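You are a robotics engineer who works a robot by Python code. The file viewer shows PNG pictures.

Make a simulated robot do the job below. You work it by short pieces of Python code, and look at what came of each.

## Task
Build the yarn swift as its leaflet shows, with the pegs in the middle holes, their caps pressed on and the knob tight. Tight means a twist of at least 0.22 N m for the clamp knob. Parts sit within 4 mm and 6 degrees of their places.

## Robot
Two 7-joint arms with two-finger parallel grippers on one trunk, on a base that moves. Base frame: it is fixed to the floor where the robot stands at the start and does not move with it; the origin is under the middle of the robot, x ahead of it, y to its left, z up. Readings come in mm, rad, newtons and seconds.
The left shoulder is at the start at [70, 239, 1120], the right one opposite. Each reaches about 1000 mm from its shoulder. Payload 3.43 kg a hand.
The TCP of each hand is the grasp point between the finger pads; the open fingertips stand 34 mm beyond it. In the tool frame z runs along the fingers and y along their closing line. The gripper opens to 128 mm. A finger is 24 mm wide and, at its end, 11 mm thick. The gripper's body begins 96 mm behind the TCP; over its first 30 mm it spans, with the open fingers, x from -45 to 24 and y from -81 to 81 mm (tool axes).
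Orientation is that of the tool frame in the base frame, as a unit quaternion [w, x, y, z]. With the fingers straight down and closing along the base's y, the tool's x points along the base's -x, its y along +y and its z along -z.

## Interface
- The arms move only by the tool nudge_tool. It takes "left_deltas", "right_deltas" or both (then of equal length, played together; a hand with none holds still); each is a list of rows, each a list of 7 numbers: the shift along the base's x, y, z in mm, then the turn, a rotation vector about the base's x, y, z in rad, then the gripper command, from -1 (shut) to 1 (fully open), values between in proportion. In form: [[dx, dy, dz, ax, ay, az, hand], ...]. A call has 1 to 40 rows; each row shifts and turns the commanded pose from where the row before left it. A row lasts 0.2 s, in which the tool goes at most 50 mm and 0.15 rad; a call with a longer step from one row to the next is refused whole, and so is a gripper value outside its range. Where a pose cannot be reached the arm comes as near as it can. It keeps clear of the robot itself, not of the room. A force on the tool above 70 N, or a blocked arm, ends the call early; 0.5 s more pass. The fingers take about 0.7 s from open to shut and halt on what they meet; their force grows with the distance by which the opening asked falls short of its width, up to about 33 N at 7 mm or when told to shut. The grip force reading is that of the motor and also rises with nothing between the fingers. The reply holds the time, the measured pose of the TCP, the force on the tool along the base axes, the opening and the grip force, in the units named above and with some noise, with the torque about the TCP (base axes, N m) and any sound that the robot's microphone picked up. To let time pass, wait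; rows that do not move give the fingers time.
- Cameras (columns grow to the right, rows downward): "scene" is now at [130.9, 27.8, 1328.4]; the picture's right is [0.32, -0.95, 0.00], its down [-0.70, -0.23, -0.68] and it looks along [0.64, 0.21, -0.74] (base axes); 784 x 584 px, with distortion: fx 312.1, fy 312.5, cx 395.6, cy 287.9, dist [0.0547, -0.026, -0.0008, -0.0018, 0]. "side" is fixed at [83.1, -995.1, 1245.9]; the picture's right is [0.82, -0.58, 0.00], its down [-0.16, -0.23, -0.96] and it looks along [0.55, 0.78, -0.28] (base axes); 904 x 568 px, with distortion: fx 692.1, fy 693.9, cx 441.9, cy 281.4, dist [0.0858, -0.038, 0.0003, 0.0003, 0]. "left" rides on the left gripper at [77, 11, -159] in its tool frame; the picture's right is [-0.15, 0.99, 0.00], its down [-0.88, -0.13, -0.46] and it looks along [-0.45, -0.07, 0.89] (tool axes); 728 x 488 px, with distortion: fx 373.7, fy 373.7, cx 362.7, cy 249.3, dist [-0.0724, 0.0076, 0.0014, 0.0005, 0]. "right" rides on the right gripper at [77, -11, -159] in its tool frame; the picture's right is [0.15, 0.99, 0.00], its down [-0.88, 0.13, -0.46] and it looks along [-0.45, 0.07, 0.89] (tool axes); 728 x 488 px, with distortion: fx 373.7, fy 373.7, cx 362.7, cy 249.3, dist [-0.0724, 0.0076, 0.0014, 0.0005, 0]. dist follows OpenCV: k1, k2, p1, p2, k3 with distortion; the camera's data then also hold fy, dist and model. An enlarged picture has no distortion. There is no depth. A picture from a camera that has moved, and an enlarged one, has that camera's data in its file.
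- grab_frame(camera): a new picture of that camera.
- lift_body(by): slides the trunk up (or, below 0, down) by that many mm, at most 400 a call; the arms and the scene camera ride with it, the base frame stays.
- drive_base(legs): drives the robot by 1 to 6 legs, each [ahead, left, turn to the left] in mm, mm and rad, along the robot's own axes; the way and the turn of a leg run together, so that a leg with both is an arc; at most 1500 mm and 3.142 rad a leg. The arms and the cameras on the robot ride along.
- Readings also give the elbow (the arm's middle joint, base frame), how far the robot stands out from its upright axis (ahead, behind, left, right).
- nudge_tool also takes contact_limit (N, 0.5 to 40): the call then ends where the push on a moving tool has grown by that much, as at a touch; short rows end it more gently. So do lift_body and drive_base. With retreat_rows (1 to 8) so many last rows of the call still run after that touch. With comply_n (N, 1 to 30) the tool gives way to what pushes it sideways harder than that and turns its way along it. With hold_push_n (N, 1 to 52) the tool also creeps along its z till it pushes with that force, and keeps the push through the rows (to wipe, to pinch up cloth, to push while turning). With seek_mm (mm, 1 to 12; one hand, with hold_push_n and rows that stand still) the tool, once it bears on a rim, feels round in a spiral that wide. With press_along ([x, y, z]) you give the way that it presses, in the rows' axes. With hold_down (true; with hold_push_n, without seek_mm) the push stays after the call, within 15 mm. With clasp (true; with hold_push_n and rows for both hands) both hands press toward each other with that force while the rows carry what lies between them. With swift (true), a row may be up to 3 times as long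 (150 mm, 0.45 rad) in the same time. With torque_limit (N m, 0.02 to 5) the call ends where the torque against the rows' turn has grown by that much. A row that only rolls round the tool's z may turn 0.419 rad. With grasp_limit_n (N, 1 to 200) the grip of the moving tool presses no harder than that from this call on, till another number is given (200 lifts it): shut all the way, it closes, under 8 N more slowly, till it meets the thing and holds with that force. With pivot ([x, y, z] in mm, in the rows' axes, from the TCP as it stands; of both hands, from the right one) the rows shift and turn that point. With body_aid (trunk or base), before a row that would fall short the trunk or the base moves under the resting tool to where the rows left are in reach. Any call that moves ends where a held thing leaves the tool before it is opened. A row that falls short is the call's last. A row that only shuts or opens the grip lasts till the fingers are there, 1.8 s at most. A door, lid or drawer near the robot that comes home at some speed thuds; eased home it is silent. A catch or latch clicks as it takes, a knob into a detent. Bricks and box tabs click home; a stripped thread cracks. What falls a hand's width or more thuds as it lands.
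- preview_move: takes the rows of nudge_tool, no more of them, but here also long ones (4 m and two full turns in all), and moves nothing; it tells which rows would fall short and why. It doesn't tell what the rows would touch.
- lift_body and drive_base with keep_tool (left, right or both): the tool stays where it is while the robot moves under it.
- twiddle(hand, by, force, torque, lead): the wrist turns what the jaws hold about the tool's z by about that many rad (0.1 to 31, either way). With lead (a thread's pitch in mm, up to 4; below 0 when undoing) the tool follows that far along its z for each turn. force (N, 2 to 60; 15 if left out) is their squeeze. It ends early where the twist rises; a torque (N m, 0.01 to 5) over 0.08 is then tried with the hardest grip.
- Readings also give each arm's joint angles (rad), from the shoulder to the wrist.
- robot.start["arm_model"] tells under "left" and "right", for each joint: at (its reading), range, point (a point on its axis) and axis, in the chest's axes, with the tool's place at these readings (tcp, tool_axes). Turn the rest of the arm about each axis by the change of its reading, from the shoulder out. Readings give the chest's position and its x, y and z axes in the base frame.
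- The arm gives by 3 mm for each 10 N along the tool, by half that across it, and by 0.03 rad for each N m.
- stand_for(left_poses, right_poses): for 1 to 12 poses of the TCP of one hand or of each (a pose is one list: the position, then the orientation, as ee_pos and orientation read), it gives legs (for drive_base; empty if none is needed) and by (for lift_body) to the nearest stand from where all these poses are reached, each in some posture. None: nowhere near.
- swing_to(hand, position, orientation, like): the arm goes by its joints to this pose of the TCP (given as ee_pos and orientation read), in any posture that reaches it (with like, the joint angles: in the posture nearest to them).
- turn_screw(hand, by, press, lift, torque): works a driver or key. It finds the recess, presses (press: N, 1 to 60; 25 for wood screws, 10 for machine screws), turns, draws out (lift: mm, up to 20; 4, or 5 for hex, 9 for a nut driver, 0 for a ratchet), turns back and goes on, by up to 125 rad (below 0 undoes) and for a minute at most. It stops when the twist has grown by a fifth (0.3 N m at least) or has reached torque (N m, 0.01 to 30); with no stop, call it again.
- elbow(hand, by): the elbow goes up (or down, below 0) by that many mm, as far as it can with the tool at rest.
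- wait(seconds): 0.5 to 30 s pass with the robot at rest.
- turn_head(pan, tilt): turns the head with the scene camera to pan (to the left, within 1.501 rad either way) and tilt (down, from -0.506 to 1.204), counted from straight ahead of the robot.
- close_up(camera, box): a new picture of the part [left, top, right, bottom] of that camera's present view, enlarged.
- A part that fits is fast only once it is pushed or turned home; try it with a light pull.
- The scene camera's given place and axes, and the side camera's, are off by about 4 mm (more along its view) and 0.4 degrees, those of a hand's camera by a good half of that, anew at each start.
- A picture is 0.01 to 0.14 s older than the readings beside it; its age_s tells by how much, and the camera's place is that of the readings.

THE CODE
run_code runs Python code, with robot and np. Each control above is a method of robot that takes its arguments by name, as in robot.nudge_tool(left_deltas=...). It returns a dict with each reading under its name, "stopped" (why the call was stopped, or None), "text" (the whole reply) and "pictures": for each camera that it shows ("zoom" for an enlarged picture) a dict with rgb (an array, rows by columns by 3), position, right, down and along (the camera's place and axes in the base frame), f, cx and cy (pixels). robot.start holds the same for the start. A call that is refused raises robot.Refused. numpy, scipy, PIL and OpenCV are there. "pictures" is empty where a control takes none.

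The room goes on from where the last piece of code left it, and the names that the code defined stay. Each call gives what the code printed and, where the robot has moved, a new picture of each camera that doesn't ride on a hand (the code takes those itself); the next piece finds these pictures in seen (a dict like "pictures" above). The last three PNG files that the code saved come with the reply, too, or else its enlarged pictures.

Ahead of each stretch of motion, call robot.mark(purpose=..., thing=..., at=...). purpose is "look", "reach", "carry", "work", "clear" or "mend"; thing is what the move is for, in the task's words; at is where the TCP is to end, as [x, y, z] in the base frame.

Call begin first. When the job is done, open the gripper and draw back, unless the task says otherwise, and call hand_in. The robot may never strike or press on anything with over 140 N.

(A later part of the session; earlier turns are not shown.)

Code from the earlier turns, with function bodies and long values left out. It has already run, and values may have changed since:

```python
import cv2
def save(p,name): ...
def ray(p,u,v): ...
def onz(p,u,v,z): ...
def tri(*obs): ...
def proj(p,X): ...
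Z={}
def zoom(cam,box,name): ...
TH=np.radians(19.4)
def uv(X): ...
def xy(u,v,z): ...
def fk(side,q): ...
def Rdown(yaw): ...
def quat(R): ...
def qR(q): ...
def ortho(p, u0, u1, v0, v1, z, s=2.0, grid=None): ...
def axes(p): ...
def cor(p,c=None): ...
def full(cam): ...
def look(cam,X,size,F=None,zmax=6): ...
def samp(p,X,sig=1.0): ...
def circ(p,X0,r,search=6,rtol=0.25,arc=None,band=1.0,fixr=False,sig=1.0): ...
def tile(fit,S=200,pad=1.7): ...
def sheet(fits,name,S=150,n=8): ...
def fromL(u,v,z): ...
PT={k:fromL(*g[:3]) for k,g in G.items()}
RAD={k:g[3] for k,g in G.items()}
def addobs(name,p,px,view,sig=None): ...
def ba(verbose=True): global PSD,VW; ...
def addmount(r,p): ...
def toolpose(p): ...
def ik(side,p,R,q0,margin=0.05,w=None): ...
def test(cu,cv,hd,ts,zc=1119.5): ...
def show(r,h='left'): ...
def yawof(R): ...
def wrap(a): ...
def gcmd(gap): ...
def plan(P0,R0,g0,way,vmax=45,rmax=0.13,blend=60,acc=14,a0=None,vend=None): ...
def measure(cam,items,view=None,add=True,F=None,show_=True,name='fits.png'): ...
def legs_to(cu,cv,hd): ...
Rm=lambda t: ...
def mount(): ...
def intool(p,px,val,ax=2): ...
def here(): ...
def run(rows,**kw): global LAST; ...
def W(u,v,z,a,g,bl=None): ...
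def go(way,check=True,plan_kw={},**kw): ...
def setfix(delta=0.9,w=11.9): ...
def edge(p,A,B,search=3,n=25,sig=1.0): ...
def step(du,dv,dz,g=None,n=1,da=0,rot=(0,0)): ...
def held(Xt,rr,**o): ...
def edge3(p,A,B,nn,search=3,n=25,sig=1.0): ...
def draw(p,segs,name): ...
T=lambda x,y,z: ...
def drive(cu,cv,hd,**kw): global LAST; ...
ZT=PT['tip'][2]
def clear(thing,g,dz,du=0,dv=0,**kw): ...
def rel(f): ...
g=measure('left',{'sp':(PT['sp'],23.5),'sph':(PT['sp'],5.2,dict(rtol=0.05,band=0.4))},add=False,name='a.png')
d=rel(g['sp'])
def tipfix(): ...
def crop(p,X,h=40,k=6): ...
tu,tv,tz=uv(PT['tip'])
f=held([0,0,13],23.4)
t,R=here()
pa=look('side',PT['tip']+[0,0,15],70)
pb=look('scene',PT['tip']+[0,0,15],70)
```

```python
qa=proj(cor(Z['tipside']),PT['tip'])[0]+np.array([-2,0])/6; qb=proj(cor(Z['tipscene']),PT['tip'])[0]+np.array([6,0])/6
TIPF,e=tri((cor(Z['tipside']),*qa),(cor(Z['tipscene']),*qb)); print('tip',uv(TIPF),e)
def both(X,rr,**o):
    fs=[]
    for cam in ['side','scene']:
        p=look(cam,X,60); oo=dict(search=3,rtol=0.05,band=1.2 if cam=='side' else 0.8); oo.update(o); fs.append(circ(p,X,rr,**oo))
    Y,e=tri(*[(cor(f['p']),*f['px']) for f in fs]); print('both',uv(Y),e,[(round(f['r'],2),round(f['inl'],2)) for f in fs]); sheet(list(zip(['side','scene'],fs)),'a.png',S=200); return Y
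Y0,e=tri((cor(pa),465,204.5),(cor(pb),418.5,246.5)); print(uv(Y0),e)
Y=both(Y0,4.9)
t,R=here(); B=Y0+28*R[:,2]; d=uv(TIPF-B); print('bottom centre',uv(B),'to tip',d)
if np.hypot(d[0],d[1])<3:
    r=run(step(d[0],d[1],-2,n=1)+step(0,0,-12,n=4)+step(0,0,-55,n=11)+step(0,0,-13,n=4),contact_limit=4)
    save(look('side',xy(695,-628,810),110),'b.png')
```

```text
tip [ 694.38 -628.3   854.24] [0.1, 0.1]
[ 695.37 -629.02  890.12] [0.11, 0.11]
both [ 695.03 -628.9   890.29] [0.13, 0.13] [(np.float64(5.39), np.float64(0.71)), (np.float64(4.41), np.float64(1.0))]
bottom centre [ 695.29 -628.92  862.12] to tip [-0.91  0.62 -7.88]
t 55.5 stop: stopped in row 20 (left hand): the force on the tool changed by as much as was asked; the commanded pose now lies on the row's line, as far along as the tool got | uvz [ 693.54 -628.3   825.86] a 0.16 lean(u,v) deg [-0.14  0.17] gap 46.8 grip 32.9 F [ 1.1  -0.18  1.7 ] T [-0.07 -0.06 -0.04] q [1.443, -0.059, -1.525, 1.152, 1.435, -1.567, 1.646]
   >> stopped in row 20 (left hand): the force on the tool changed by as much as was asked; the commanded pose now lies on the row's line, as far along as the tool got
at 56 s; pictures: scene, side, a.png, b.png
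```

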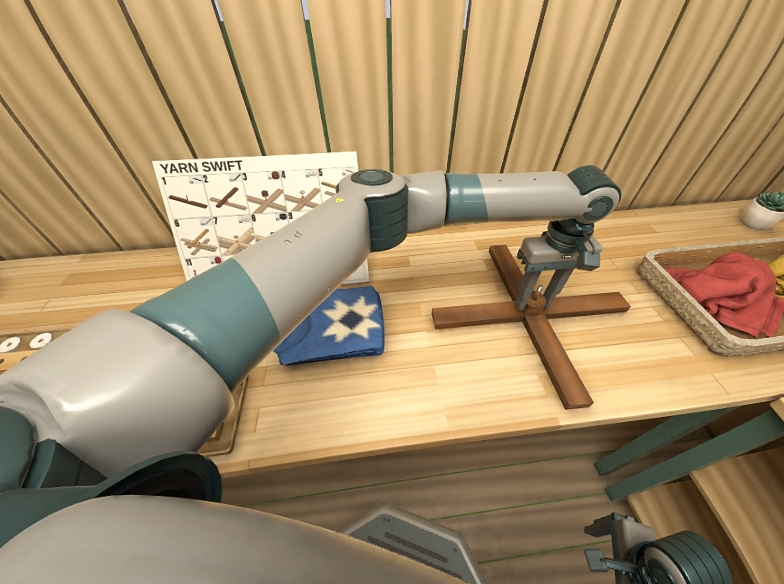

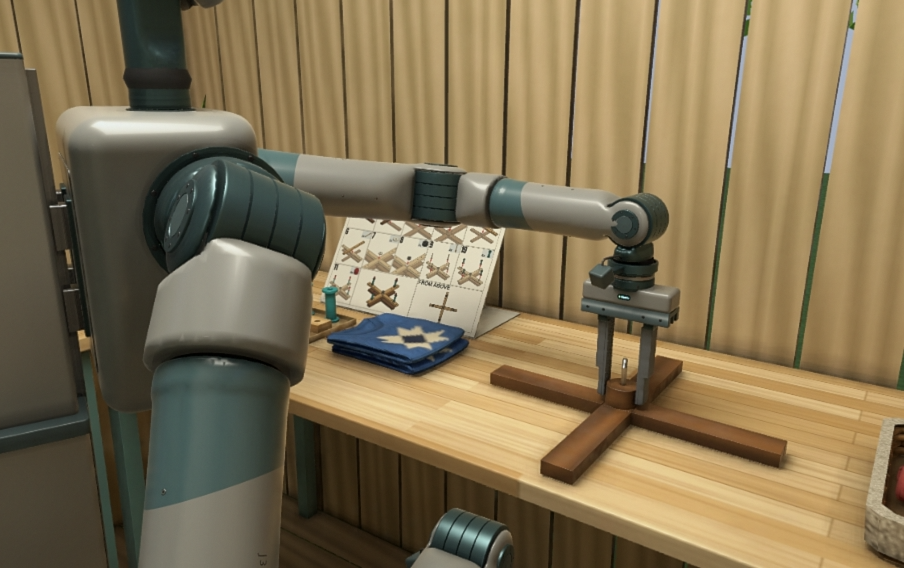

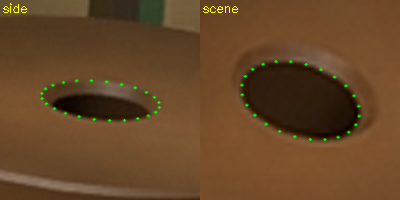

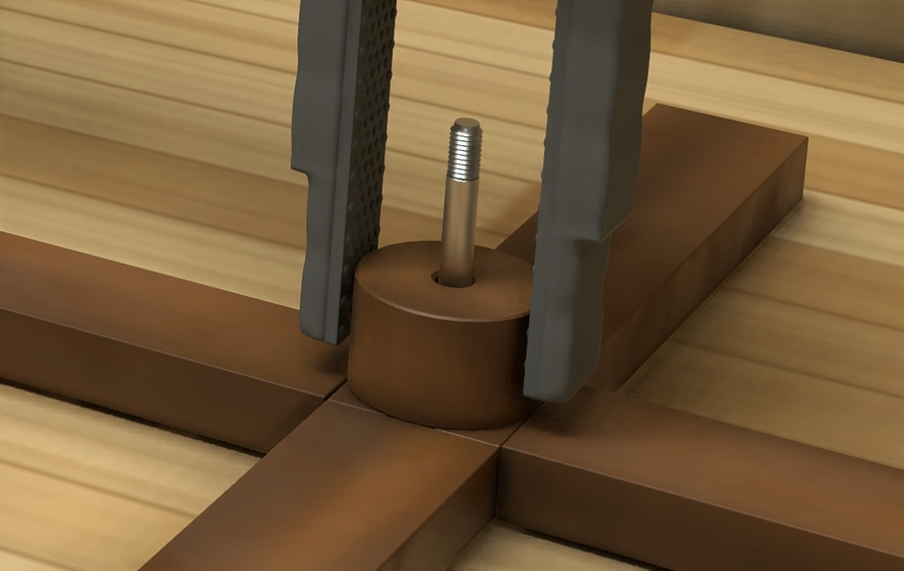

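```python
clear('spacer',56,62)
wu,wv,wz=uv(PT['w2'])
robot.mark(purpose='reach',thing='washer',at=xy(wu,wv,800).tolist())
r=go([W(694,-628,935,0,56,22),W(735,-200,935,0,50),W(wu-1,wv-1.5,915,0.7,46,60),W(wu-1,wv-1.5,828,0.7,46)],plan_kw=dict(blend=150,acc=16,vmax=48))
m=measure('left',{k:(PT[k],RAD[k],dict(mininl=0.6,search=4)) for k in ['w2','w1','kn','U3','U2','U1']},view='left7',name='b.png'); save(look('left',PT['w2'],110),'h.png')
ba(); print({n:uv(PT[n]) for n in ['kn','w1','w2','U0','L0','tip']}, VW['left7'])
```

```text
t 57.3 stop: None | uvz [ 693.51 -628.31  887.5 ] a 0.19 lean(u,v) deg [-0.05  0.3 ] gap 55.7 grip 0.0 F [-0.31  0.32 -0.2 ] T [-0.03 -0.01 -0.01] q [1.517, -0.058, -1.466, 1.164, 1.478, -1.651, 1.655]
t 64.0 stop: None | uvz [738.27 413.58 828.2 ] a 0.70 lean(u,v) deg [-0.34  0.15] gap 46.3 grip 0.1 F [ 0.09 -0.35  0.7 ] T [0.01 0.03 0.02] q [1.412, 1.88, -1.646, 1.403, 1.653, -1.361, -0.04]
left w2 [738.98 413.95 769.65] d [ 0.5  -2.05] r 18.97 rms 0.10 inl 0.94
left w1 [735.32 475.26 769.65] d [ 0.46 -1.92] r 18.96 rms 0.07 inl 1.00
left kn [742.04 298.48 785.28] d [ 0.5  -2.46] r 4.29 rms 0.08 inl 1.00
left U3 [684.76 402.67 783.08] d [ 0.34 -2.27] r 6.46 rms 0.04 inl 1.00
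left U2 [684.11 447.97 783.07] d [ 0.34 -2.05] r 6.44 rms 0.04 inl 1.00
left U1 [683.44 493.17 783.06] d [ 0.28 -1.85] r 6.44 rms 0.03 inl 1.00
left [0.23 1.2  3.21] [0.27 0.06 0.04] +- [0.22 0.23 0.35] [0.06 0.05 0.05]
right [-0.97 -0.04  0.11] [-0.02  0.    0.27] +- [1.19 1.43 1.74] [0.14 0.13 0.09]
scene [ 1.61  0.4  -5.42] [-0.01 -0.06  0.25] +- [0.97 1.16 0.78] [0.09 0.06 0.06]
side [ 0.44 -3.25  1.04] [ 0.2  -0.11 -0.07] +- [2.07 2.56 1.96] [0.12 0.08 0.1 ]
rms 0.2915286096690211 worst [('side0', 'n1', [0.4, 0.9]), ('left6', 'sp', [1.0, -0.2]), ('left6', 'U0', [-0.8, -0.5])]
{'kn': array([741.39, 300.5 , 785.82]), 'w1': array([734.81, 476.53, 770.15]), 'w2': array([738.43, 415.45, 770.14]), 'U0': array([686.6 , 254.41, 783.55]), 'L0': array([603.39, 239.28, 774.36]), 'tip': array([ 694.58, -628.05,  854.41])} [ 1.4  -0.55  0.18  0.    0.    0.  ]
at 64 s; pictures: scene, side, b.png, h.png
```

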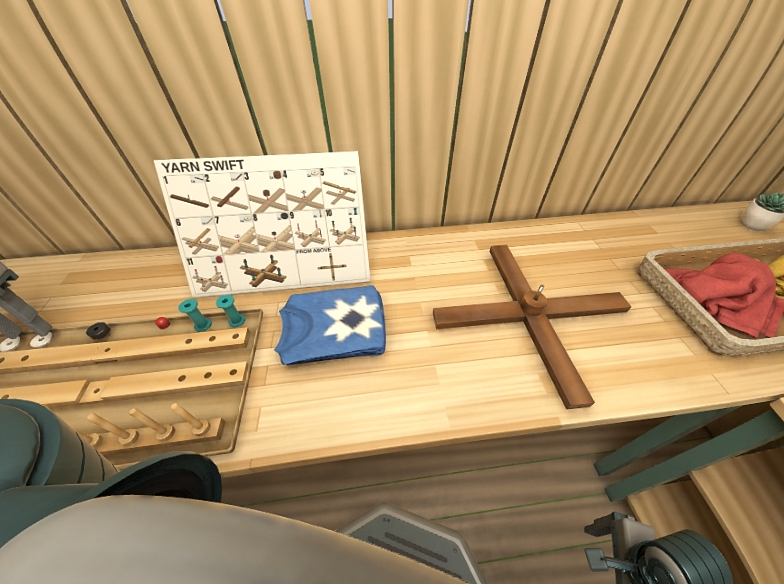

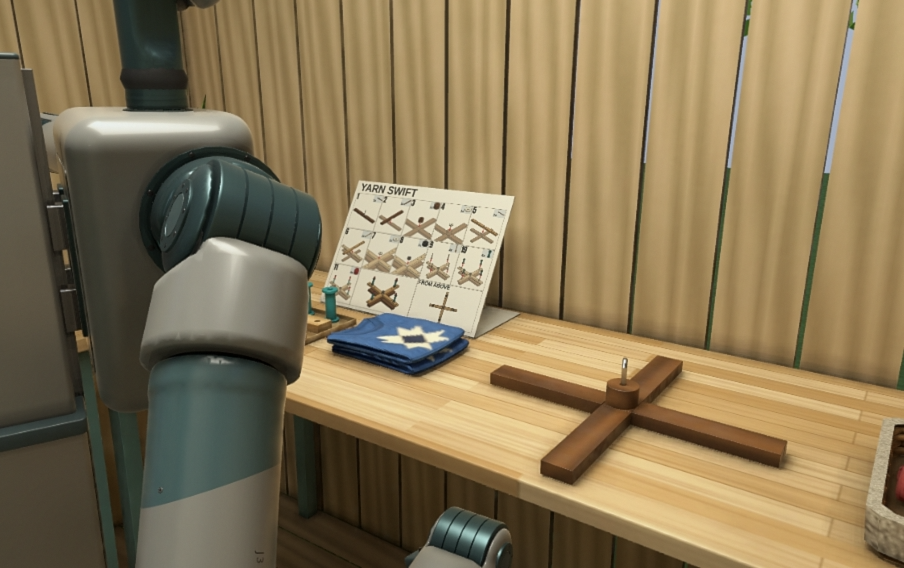

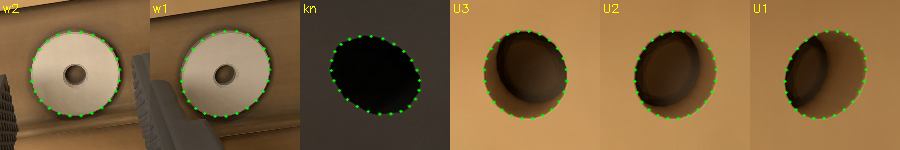

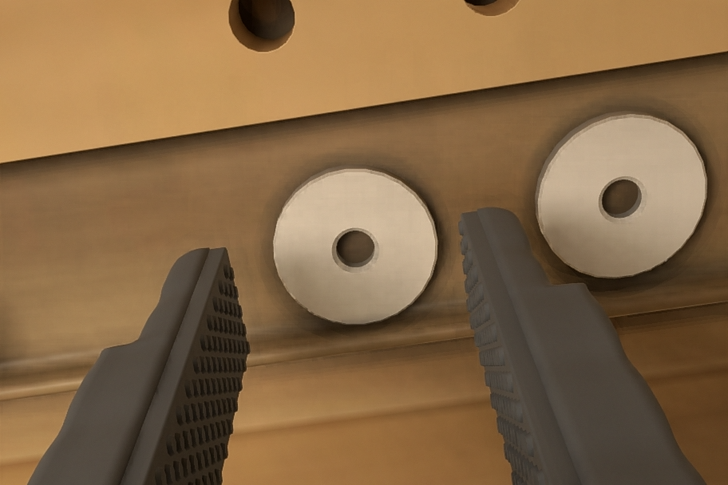

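```python
g=measure('left',{'w2':(PT['w2'],18.9)},add=False,show_=False); d=rel(g['w2'])
def leanfix(k=0.7):
    t,R=here(); l=np.degrees(uv(R[:,2])); return (-k*l[1],k*l[0])
rows=step(d[0],d[1],-10,n=2,rot=leanfix())+step(0,0,-12,n=3)+step(0,0,-9,n=6)+step(0,0,0.6)
r=run(rows,contact_limit=3,retreat_rows=1)
```

```text
left w2 [738.8  413.97 770.14] d [ 0.37 -1.48] r 18.93 rms 0.10 inl 0.93
target from TCP (u,v,z) [  0.61   0.86 -58.86] lean [-0.35  0.15]
t 67.2 stop: stopped in row 12 (left hand): the force on the tool changed by as much as was asked; the commanded pose now lies on the row's line, as far along as the tool got | uvz [737.12 416.7  798.62] a 0.67 lean(u,v) deg [0.16 0.02] gap 46.4 grip 0.3 F [ 0.04 -1.39  2.  ] T [-0.03 -0.03  0.03] q [1.401, 1.866, -1.723, 1.386, 1.679, -1.269, -0.052]
   >> stopped in row 12 (left hand): the force on the tool changed by as much as was asked; the commanded pose now lies on the row's line, as far along as the tool got
at 67 s; pictures: scene, side, 320_zoom.png
```

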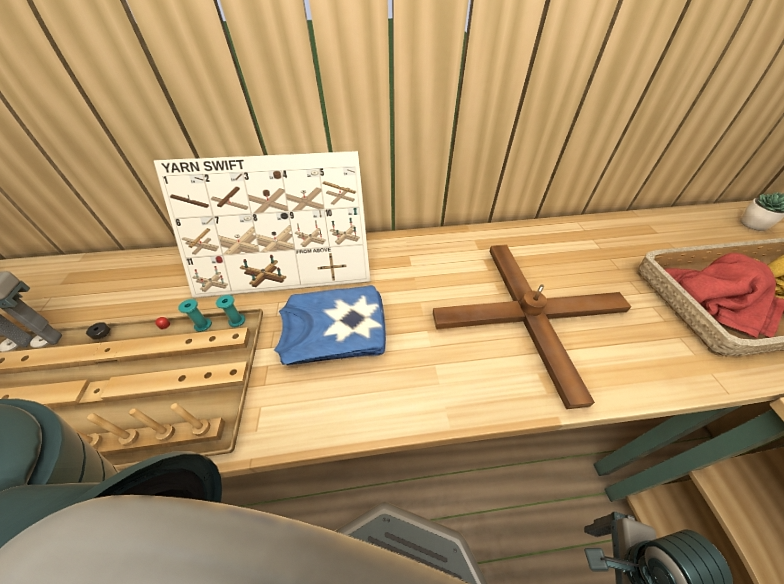

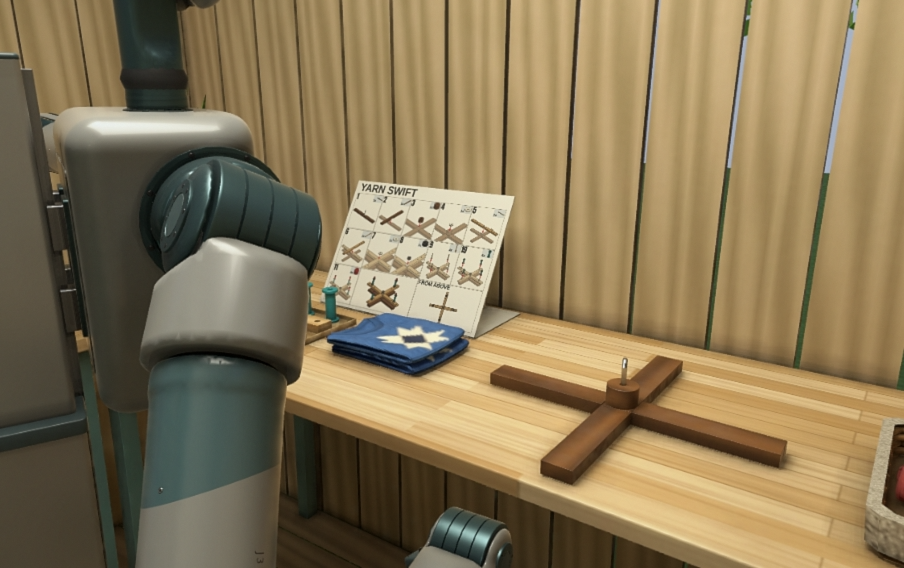

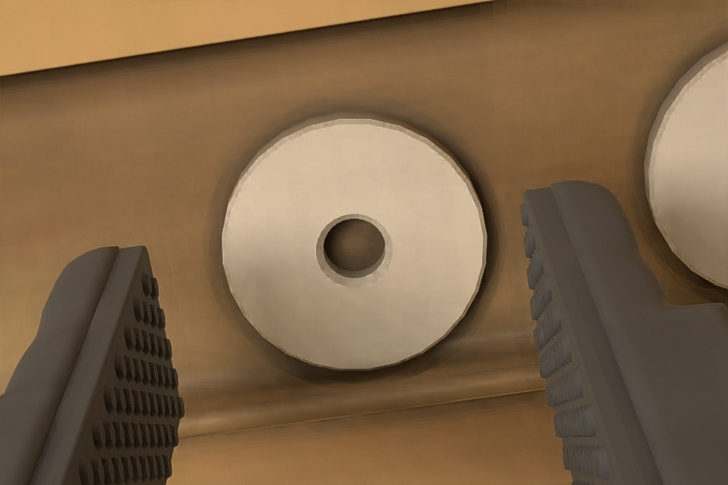

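```python
f=held([0,0,29.5],18.9)
r=run(step(0,0,0.9,g=44)+step(0,0,0,g=0))
f=held([0,0,30],18.9); save(f['p'],'h.png')
```

```text
held: tool axes [-0.96 -0.69 29.5 ] world [738.71 416.16 769.34] r 18.79 rms 0.10 inl 0.85
t 68.0 stop: None | uvz [737.6  415.56 799.79] a 0.84 lean(u,v) deg [-0.    0.08] gap 36.8 grip 33.6 F [-1.56 -0.51 -0.1 ] T [-0.    0.02 -0.03] q [1.4, 1.864, -1.719, 1.386, 1.679, -1.274, -0.051]
held: tool axes [-1.   -0.33 30.  ] world [738.79 414.67 770.67] r 18.85 rms 0.10 inl 0.83
at 68 s; pictures: scene, side, h.png
```

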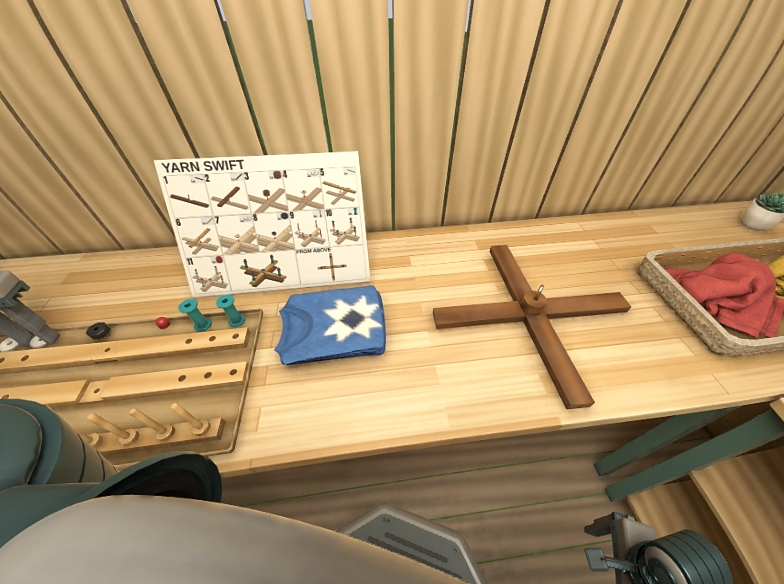

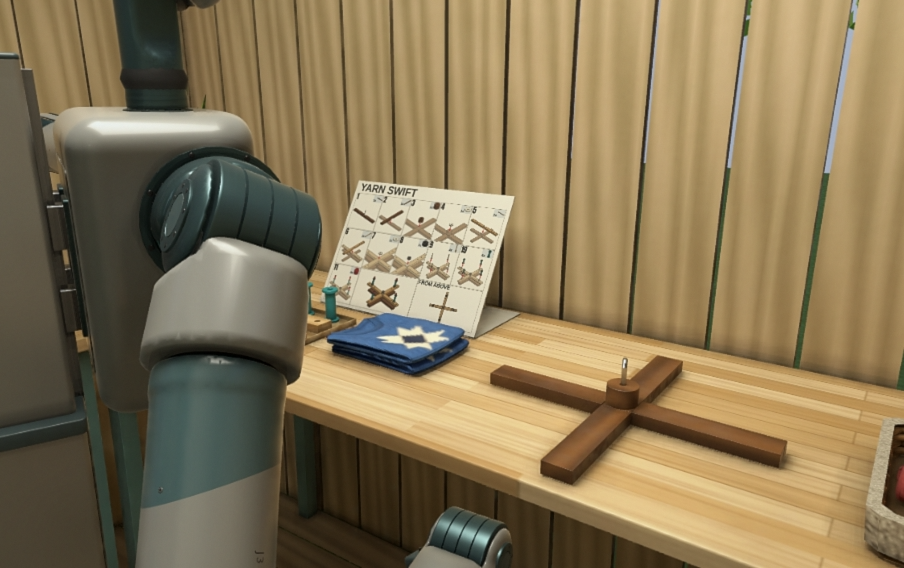

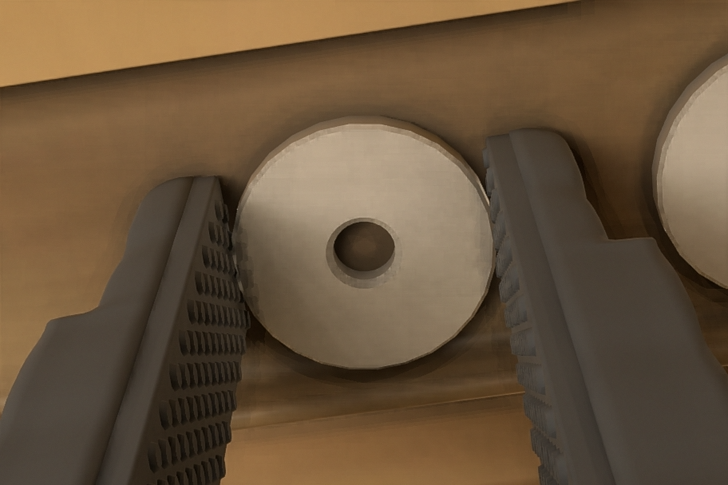

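```python
tu,tv,tz=uv(TIPF)
robot.mark(purpose='carry',thing='washer',at=xy(tu,tv,847).tolist())
r=go([W(737.6,415.5,920,0.7,0,70),W(735,-200,935,0,0),W(tu-1,tv+0.5,930,0,0,35),W(tu-1,tv+0.5,894,0,0)],plan_kw=dict(blend=150,acc=14,vmax=48))
f=held([-1,0,30],18.9); save(f['p'],'h.png')
Y=both(f['C'],18.8,band=1.0)
pa=look('side',PT['tip']+[0,0,5],70); pb=look('scene',PT['tip']+[0,0,5],70)
save(np.hstack([pa['rgb'][:,150:750],pb['rgb'][:571,100:700]]),'b.png')
print('to tip',uv(TIPF-Y))
```

```text
t 74.8 stop: None | uvz [ 693.19 -627.67  893.47] a -0.19 lean(u,v) deg [ 0.11 -0.05] gap 36.8 grip 33.0 F [0.07 0.5  0.3 ] T [ 0.02  0.02 -0.04] q [1.506, -0.058, -1.433, 1.173, 1.45, -1.676, 1.649]
held: tool axes [-1.15 -0.24 30.  ] world [ 694.94 -628.96  862.35] r 18.97 rms 0.08 inl 0.44
both [ 696.24 -628.41  862.14] [1.43, 1.43] [(np.float64(19.41), np.float64(0.42)), (np.float64(19.03), np.float64(0.61))]
to tip [-1.86  0.11 -7.89]
at 75 s; pictures: scene, side, h.png, a.png, b.png
```

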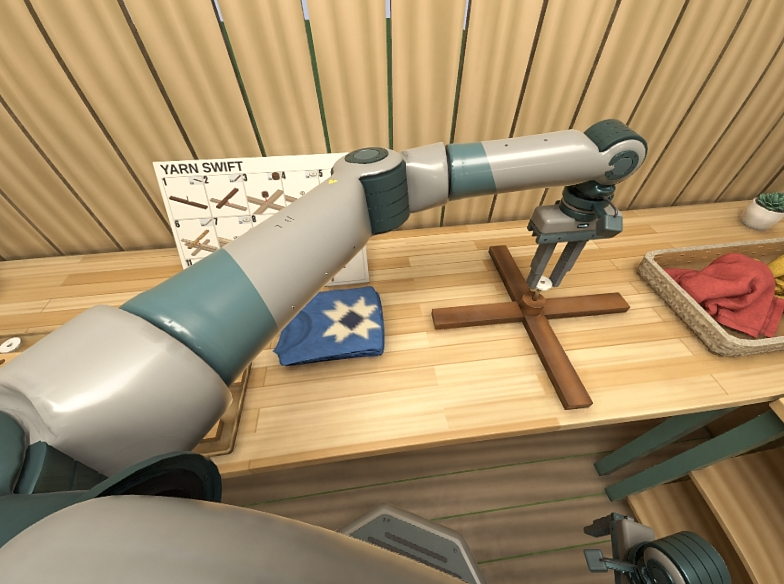

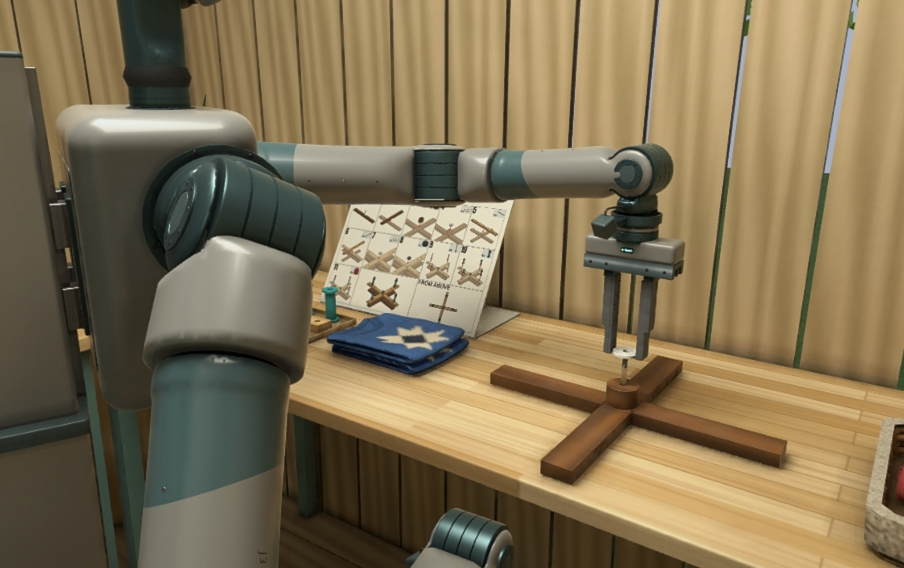

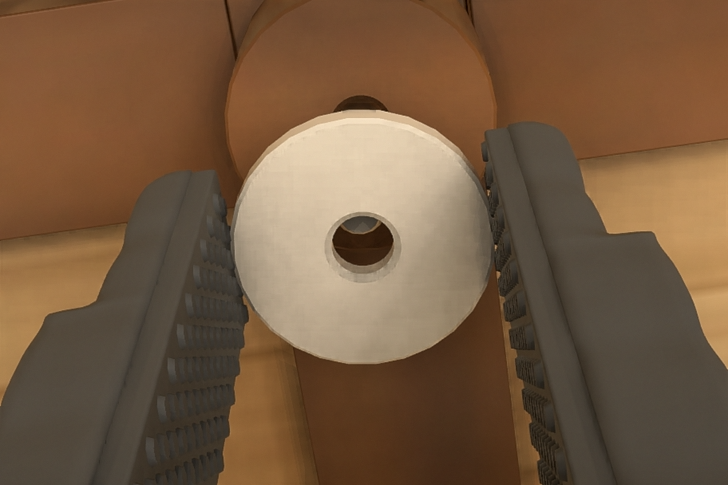

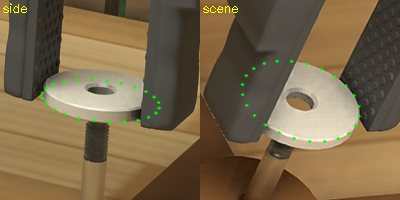

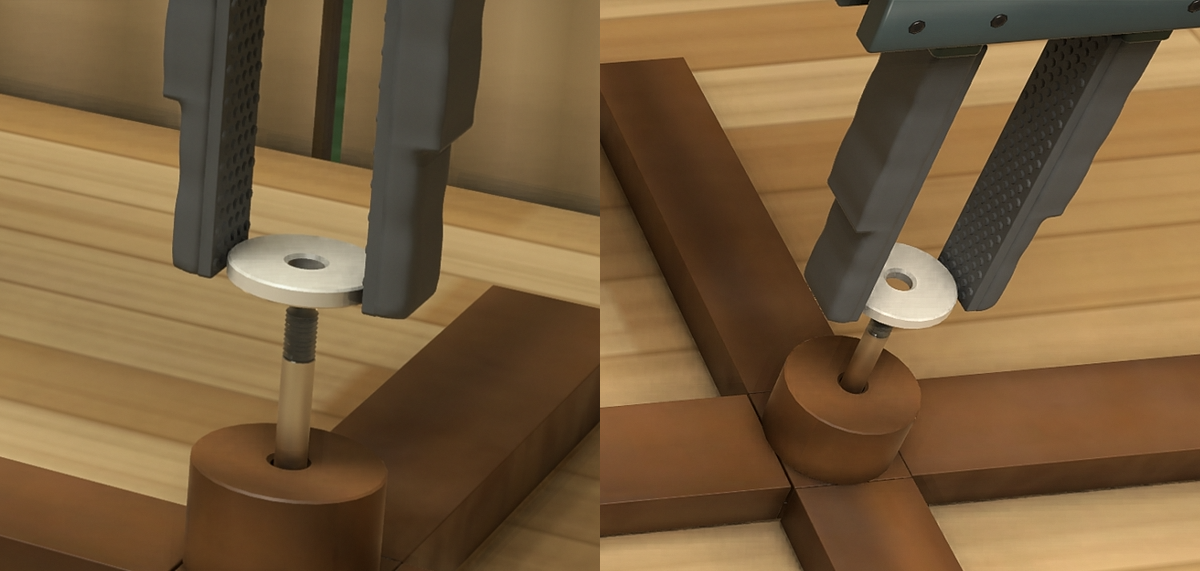

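```python
Y,e=tri((cor(pa),456,262.3),(cor(pb),399,280)); print(uv(Y),e,'to tip',uv(TIPF-Y))
c=cor(f['p']); h=onz(c,362.5,247,f['C'][2]); zt=f['C'][2]-(Y[2]-TIPF[2]); far=onz(c,360.5,234.5,zt); print('hand cam: hole',uv(h),'tip far edge',uv(far),'-> tip',uv(far)-[3,0,0])
d=uv(TIPF-Y)
if np.hypot(d[0],d[1])<2:
    r=run(step(d[0],d[1],-1,n=1)+step(0,0,-12,n=5)+step(0,0,-27,n=6)+step(0,0,-10,n=4),contact_limit=3)
    save(look('side',xy(695,-628,820),90),'b.png')
```

```text
[ 695.32 -627.66  865.07] [0.05, 0.05] to tip [ -0.94  -0.64 -10.83]
hand cam: hole [ 695.18 -629.01  862.35] tip far edge [ 697.52 -629.68  851.52] -> tip [ 694.52 -629.68  851.52]
t 78.3 stop: None | uvz [ 693.29 -627.76  846.44] a -0.16 lean(u,v) deg [ 0.13 -0.01] gap 36.8 grip 33.3 F [-1.3  -2.19  1.8 ] T [0.   0.01 0.01] q [1.463, -0.056, -1.489, 1.166, 1.433, -1.607, 1.646]
at 78 s; pictures: scene, side, b.png
```

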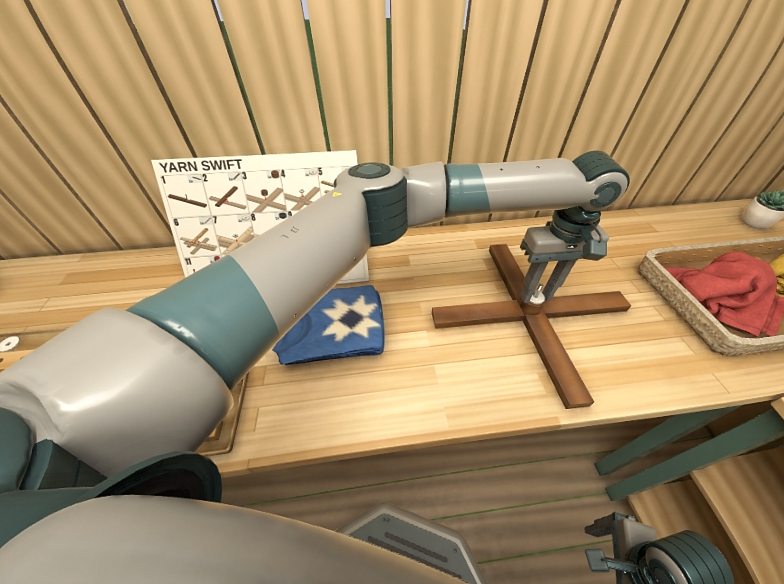

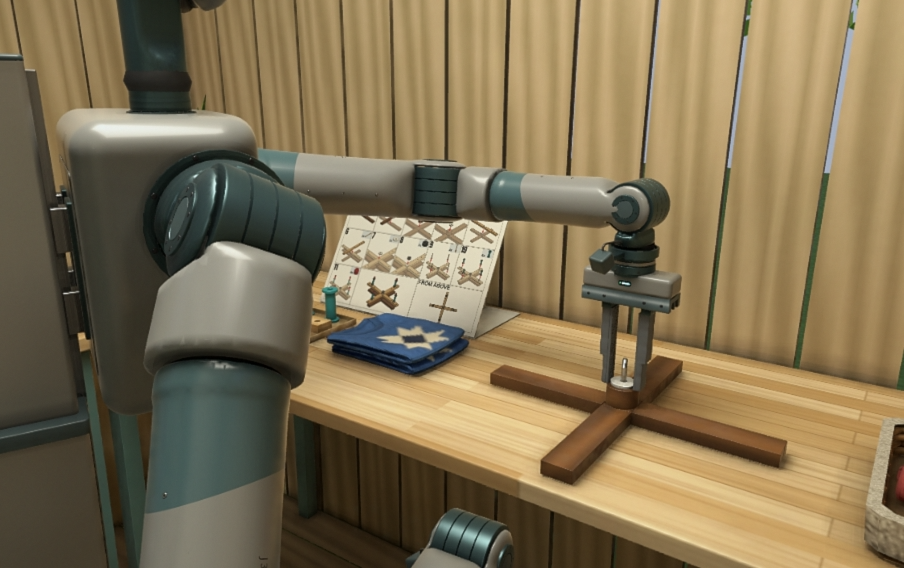

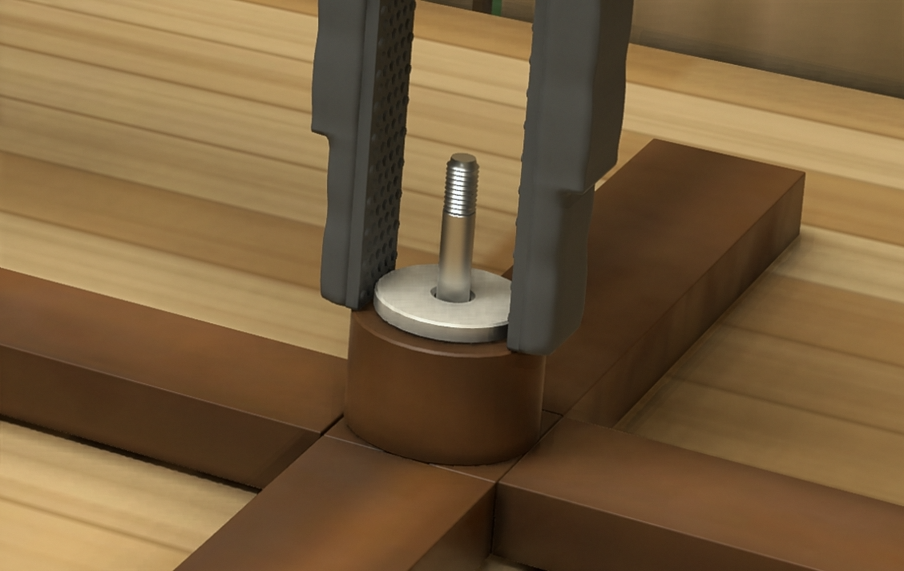

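```python
clear('washer',48,45)
robot.mark(purpose='reach',thing='lower arm (notch up)',at=xy(604,190,804).tolist())
r=go([W(693.5,-628,935,-2,48,22),W(660,-200,945,-60,50),W(604.3,189,925,-89.2,50,60),W(604.3,189,838,-89.2,50)],plan_kw=dict(blend=150,acc=16,vmax=48))
m=measure('left',{k:(PT[k],RAD[k],dict(mininl=0.6,search=4)) for k in ['L0','U0','L4','p1']if k in RAD},view='left8',name='b.png'); save(full('left'),'h.png')
p=look('scene',xy(700,-930,800),330); draw(p,[[xy(674.4,-358,835),xy(674.4,-898,835),xy(714.4,-898,835),xy(714.4,-358,835)]],'a.png')
p=look('side',xy(700,-930,800),230); draw(p,[[xy(674.4,-358,835),xy(674.4,-898,835),xy(714.4,-898,835),xy(714.4,-358,835)]],'c.png')
```

```text
t 80.0 stop: None | uvz [ 692.59 -627.43  888.31] a -0.23 lean(u,v) deg [0.06 0.08] gap 47.8 grip 0.0 F [-0.54 -0.34 -0.1 ] T [ 0.03 -0.02  0.01] q [1.511, -0.056, -1.445, 1.175, 1.464, -1.665, 1.653]
t 85.6 stop: None | uvz [604.04 188.31 838.03] a -89.25 lean(u,v) deg [-0.31 -0.22] gap 50.1 grip 0.0 F [ 0.12 -0.26 -0.1 ] T [ 0.01 -0.    0.01] q [1.485, 2.075, -1.681, 2.316, 1.478, -1.41, -0.88]
left L0 [602.9  239.43 774.36] d [-0.49  0.14] r 4.59 rms 0.06 inl 0.78
left U0 [685.84 254.58 783.55] d [-0.76  0.17] r 4.59 rms 0.06 inl 0.90
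left L4 [605.03  90.08 783.63] d [-0.42  0.59] r 6.41 rms 0.03 inl 0.88
at 86 s; pictures: scene, side, h.png, a.png, c.png
```

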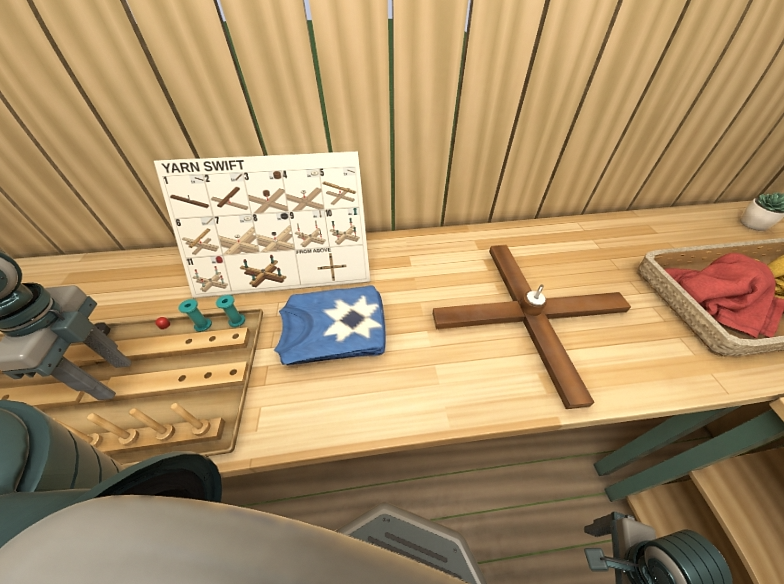

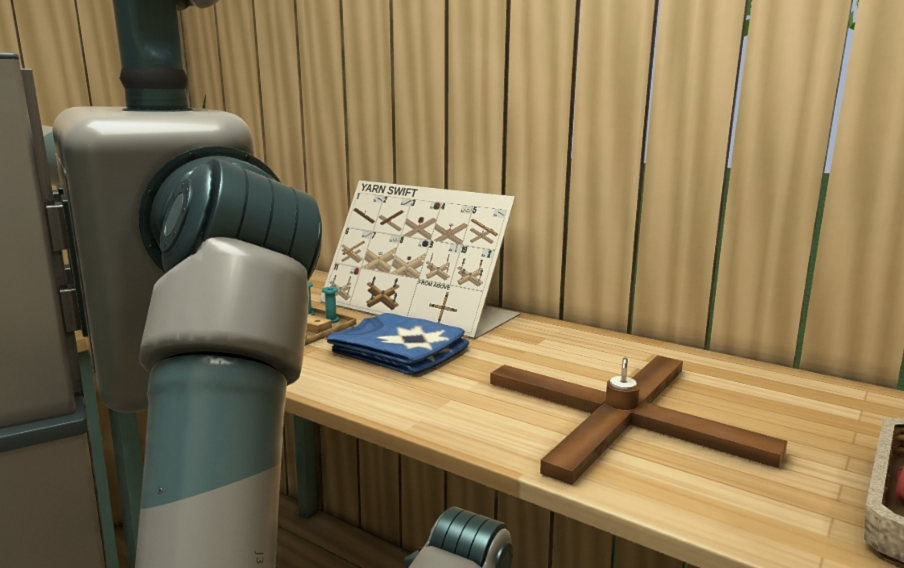

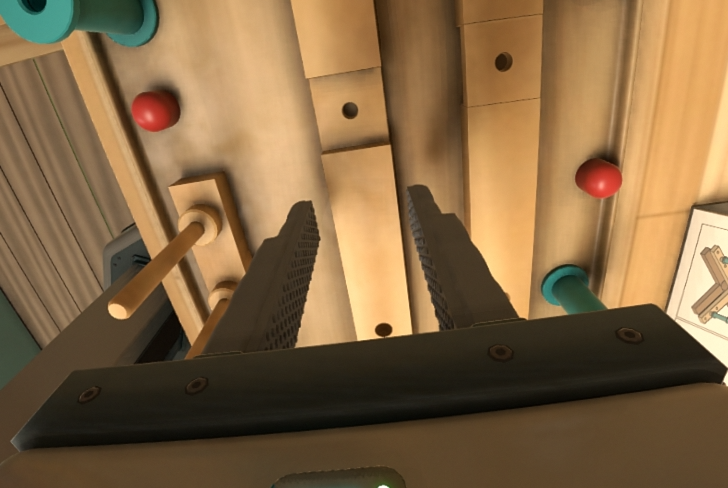

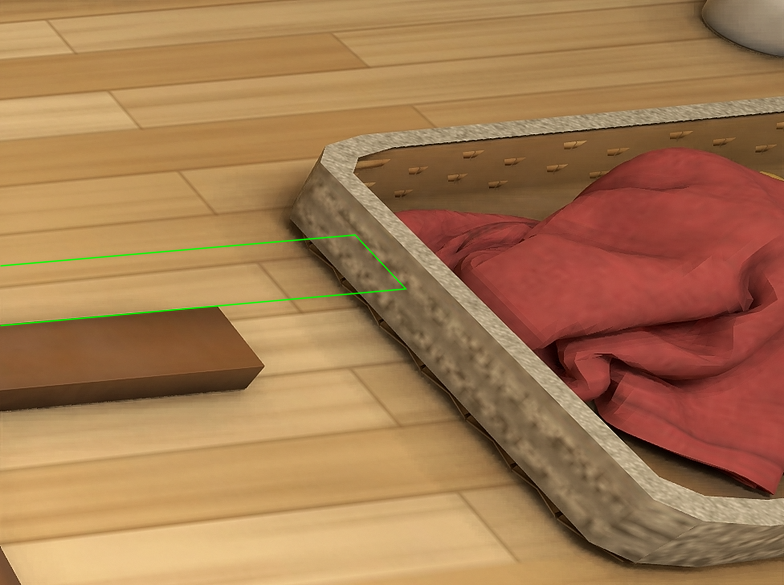

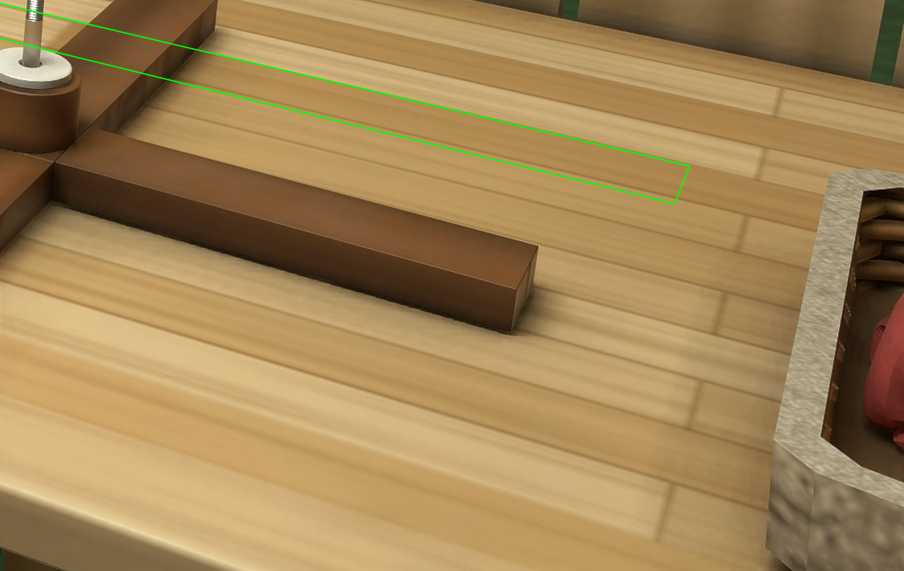

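```python
d=rel(m['L0']); du=d[0]+d[1]*0.0138
t,R=here()
r=go([(t+xy(du,0,-12),-89.2,50,10),(t+xy(du,0,803-t[2]),-89.2,50)],plan_kw=dict(acc=8))
r=run(step(0,0,0,g=0))
f=held([51,0,28.6],4.6); hx=f['T'][0]
tu,tv,tz=uv(TIPF)
robot.mark(purpose='carry',thing='lower arm (notch up)',at=xy(tu,tv-hx,855).tolist())
u0,v0,_=uv(here()[0])
r=go([W(u0,v0,945,-89.2,0,45),W(690,-200,950,-90,0),W(tu,tv-hx,935,-90.1,0,35),W(tu,tv-hx,899,-90.1,0)],plan_kw=dict(blend=150,acc=10,vmax=45))
if r:
    f=held([hx,0,28.6],4.6); save(f['p'],'h.png'); save(full('left'),'a.png')
```

```text
target from TCP (u,v,z) [ -0.52  51.05 -63.8 ] lean [-0.33 -0.23]
t 86.9 stop: None | uvz [605.18 187.72 803.6 ] a -89.34 lean(u,v) deg [0.2  0.28] gap 50.1 grip 0.0 F [-0.03  0.22 -0.1 ] T [ 0.02 -0.01 -0.02] q [1.459, 2.051, -1.782, 2.306, 1.391, -1.307, -0.852]
t 87.4 stop: None | uvz [604.86 188.03 803.5 ] a -89.36 lean(u,v) deg [0.19 0.28] gap 39.5 grip 32.6 F [ 0.58 -1.05  0.6 ] T [-0.01 -0.01  0.01] q [1.457, 2.053, -1.782, 2.306, 1.391, -1.307, -0.853]
   >> left_mean force: [-0.07, -0.48, 0.45]
held: tool axes [51.98 -0.31 28.6 ] world [604.58 240.33 775.44] r 4.57 rms 0.08 inl 0.75
t 93.4 stop: None | uvz [ 693.91 -683.18  899.09] a -90.01 lean(u,v) deg [-0.33 -0.14] gap 39.5 grip 33.0 F [-0.48 -0.47 -2.1 ] T [-0.14  0.04 -0.01] q [1.536, -0.225, -1.436, 0.867, 1.456, -1.653, -0.052]
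held: tool axes [52.02 -0.17 28.6 ] world [ 694.17 -630.9   870.03] r 4.53 rms 0.09 inl 0.85
at 93 s; pictures: scene, side, h.png, a.png
```

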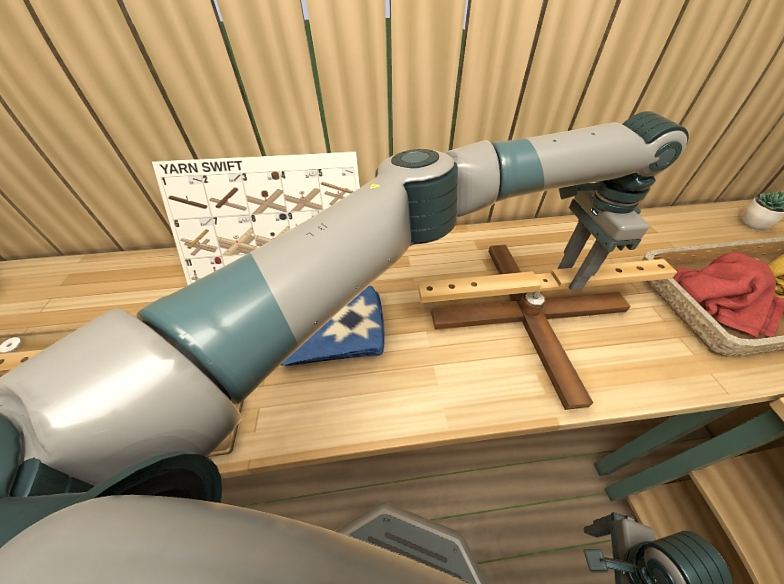

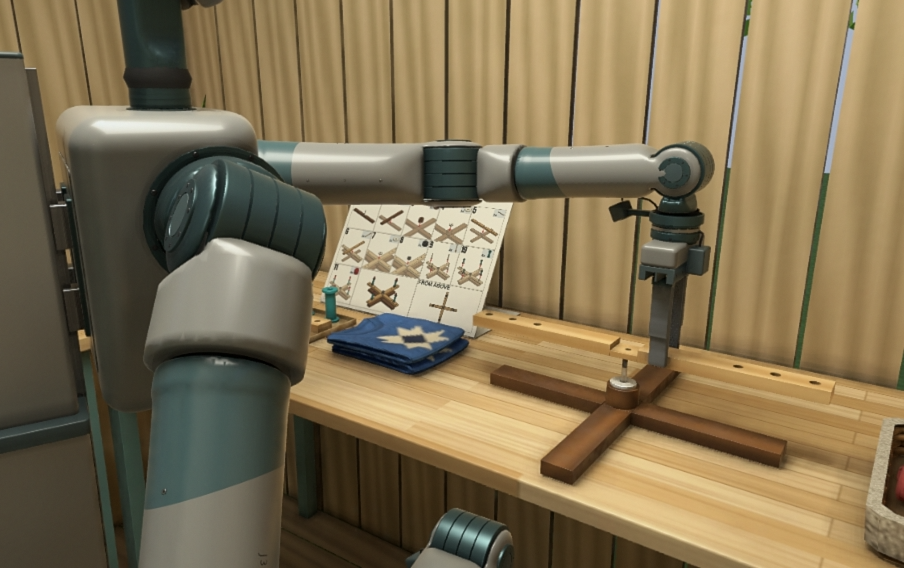

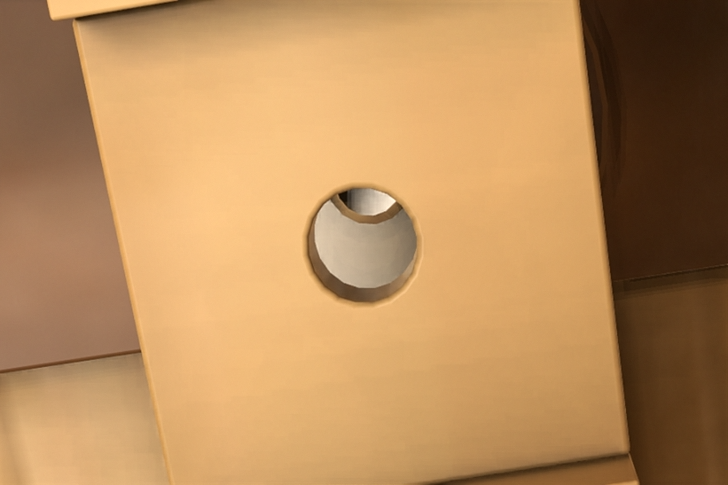

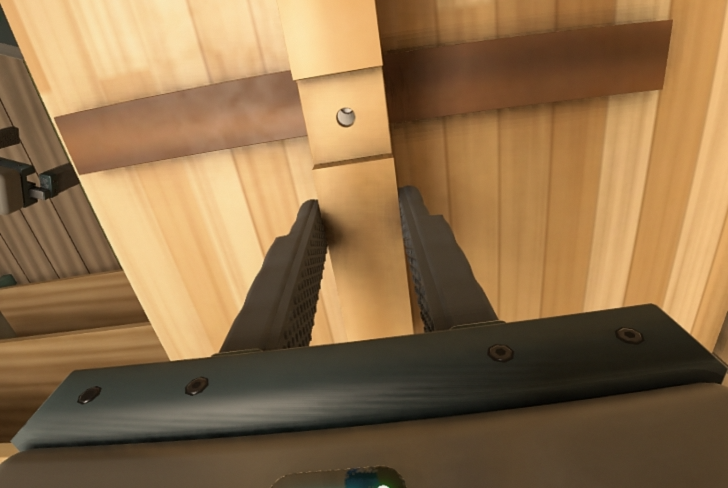

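```python
p=f['p']; c=cor(p)
Y=both(f['C'],4.6); print('fixed cams: to tip',uv(TIPF-Y))
zt=f['C'][2]-(Y[2]-TIPF[2])
g=circ(p,onz(c,368,180,zt),3.0,search=1,rtol=0,band=0.4,arc=[210,320],fixr=True); print('hand cam: tip',uv(g['C']),g['inl'],'to tip',uv(g['C']-f['C']))
sheet([('tip',g)],'b.png',S=300)
```

```text
both [ 693.8  -631.64  869.64] [0.2, 0.2] [(np.float64(4.44), np.float64(0.88)), (np.float64(4.57), np.float64(1.0))]
fixed cams: to tip [  0.58   3.34 -15.39]
hand cam: tip [ 694.53 -627.25  854.64] 0.8918918918918919 to tip [  0.37   3.65 -15.39]
at 93 s; pictures: a.png, b.png
```

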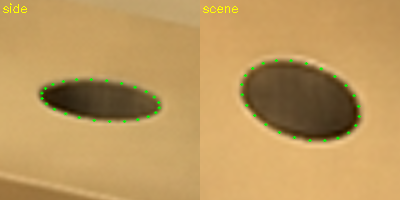

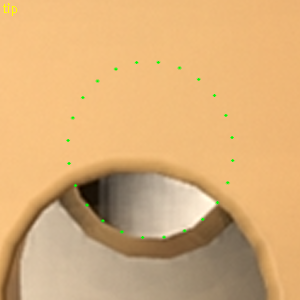

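```python
A1=both(Y+xy(0,195,9.2),6.4,search=5); A2=both(Y+xy(0,-195,9.2),6.4,search=5); dd=uv(A1-A2)
tilt=np.degrees(dd[2]/dd[1]); az=np.degrees(-dd[0]/dd[1]); print('tilt',tilt,'heading',az)
if abs(tilt)<1.2:
    r=run(step(0.45,3.5,-1,n=2)+step(0,0,-12,n=5)+step(0,0,-24,n=5)+step(0,0,-10,n=4),contact_limit=4)
    save(look('side',xy(695,-628,820),100),'b.png')
```

```text
both [ 693.18 -436.6   877.42] [0.26, 0.26] [(np.float64(6.23), np.float64(0.96)), (np.float64(6.35), np.float64(1.0))]
both [ 694.32 -826.56  880.43] [0.07, 0.07] [(np.float64(6.33), np.float64(0.99)), (np.float64(6.42), np.float64(1.0))]
tilt -0.4424926402275139 heading 0.16782087631088072
t 96.1 stop: stopped in row 11 (left hand): the force on the tool changed by as much as was asked; the commanded pose now lies on the row's line, as far along as the tool got | uvz [ 694.87 -678.75  878.29] a -90.15 lean(u,v) deg [-0.3  -0.07] gap 39.5 grip 32.9 F [-1.21 -0.74 -2.  ] T [-0.08  0.02 -0.02] q [1.525, -0.211, -1.489, 0.887, 1.484, -1.611, -0.044]
   >> stopped in row 11 (left hand): the force on the tool changed by as much as was asked; the commanded pose now lies on the row's line, as far along as the tool got
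at 96 s; pictures: scene, side, a.png, b.png
```

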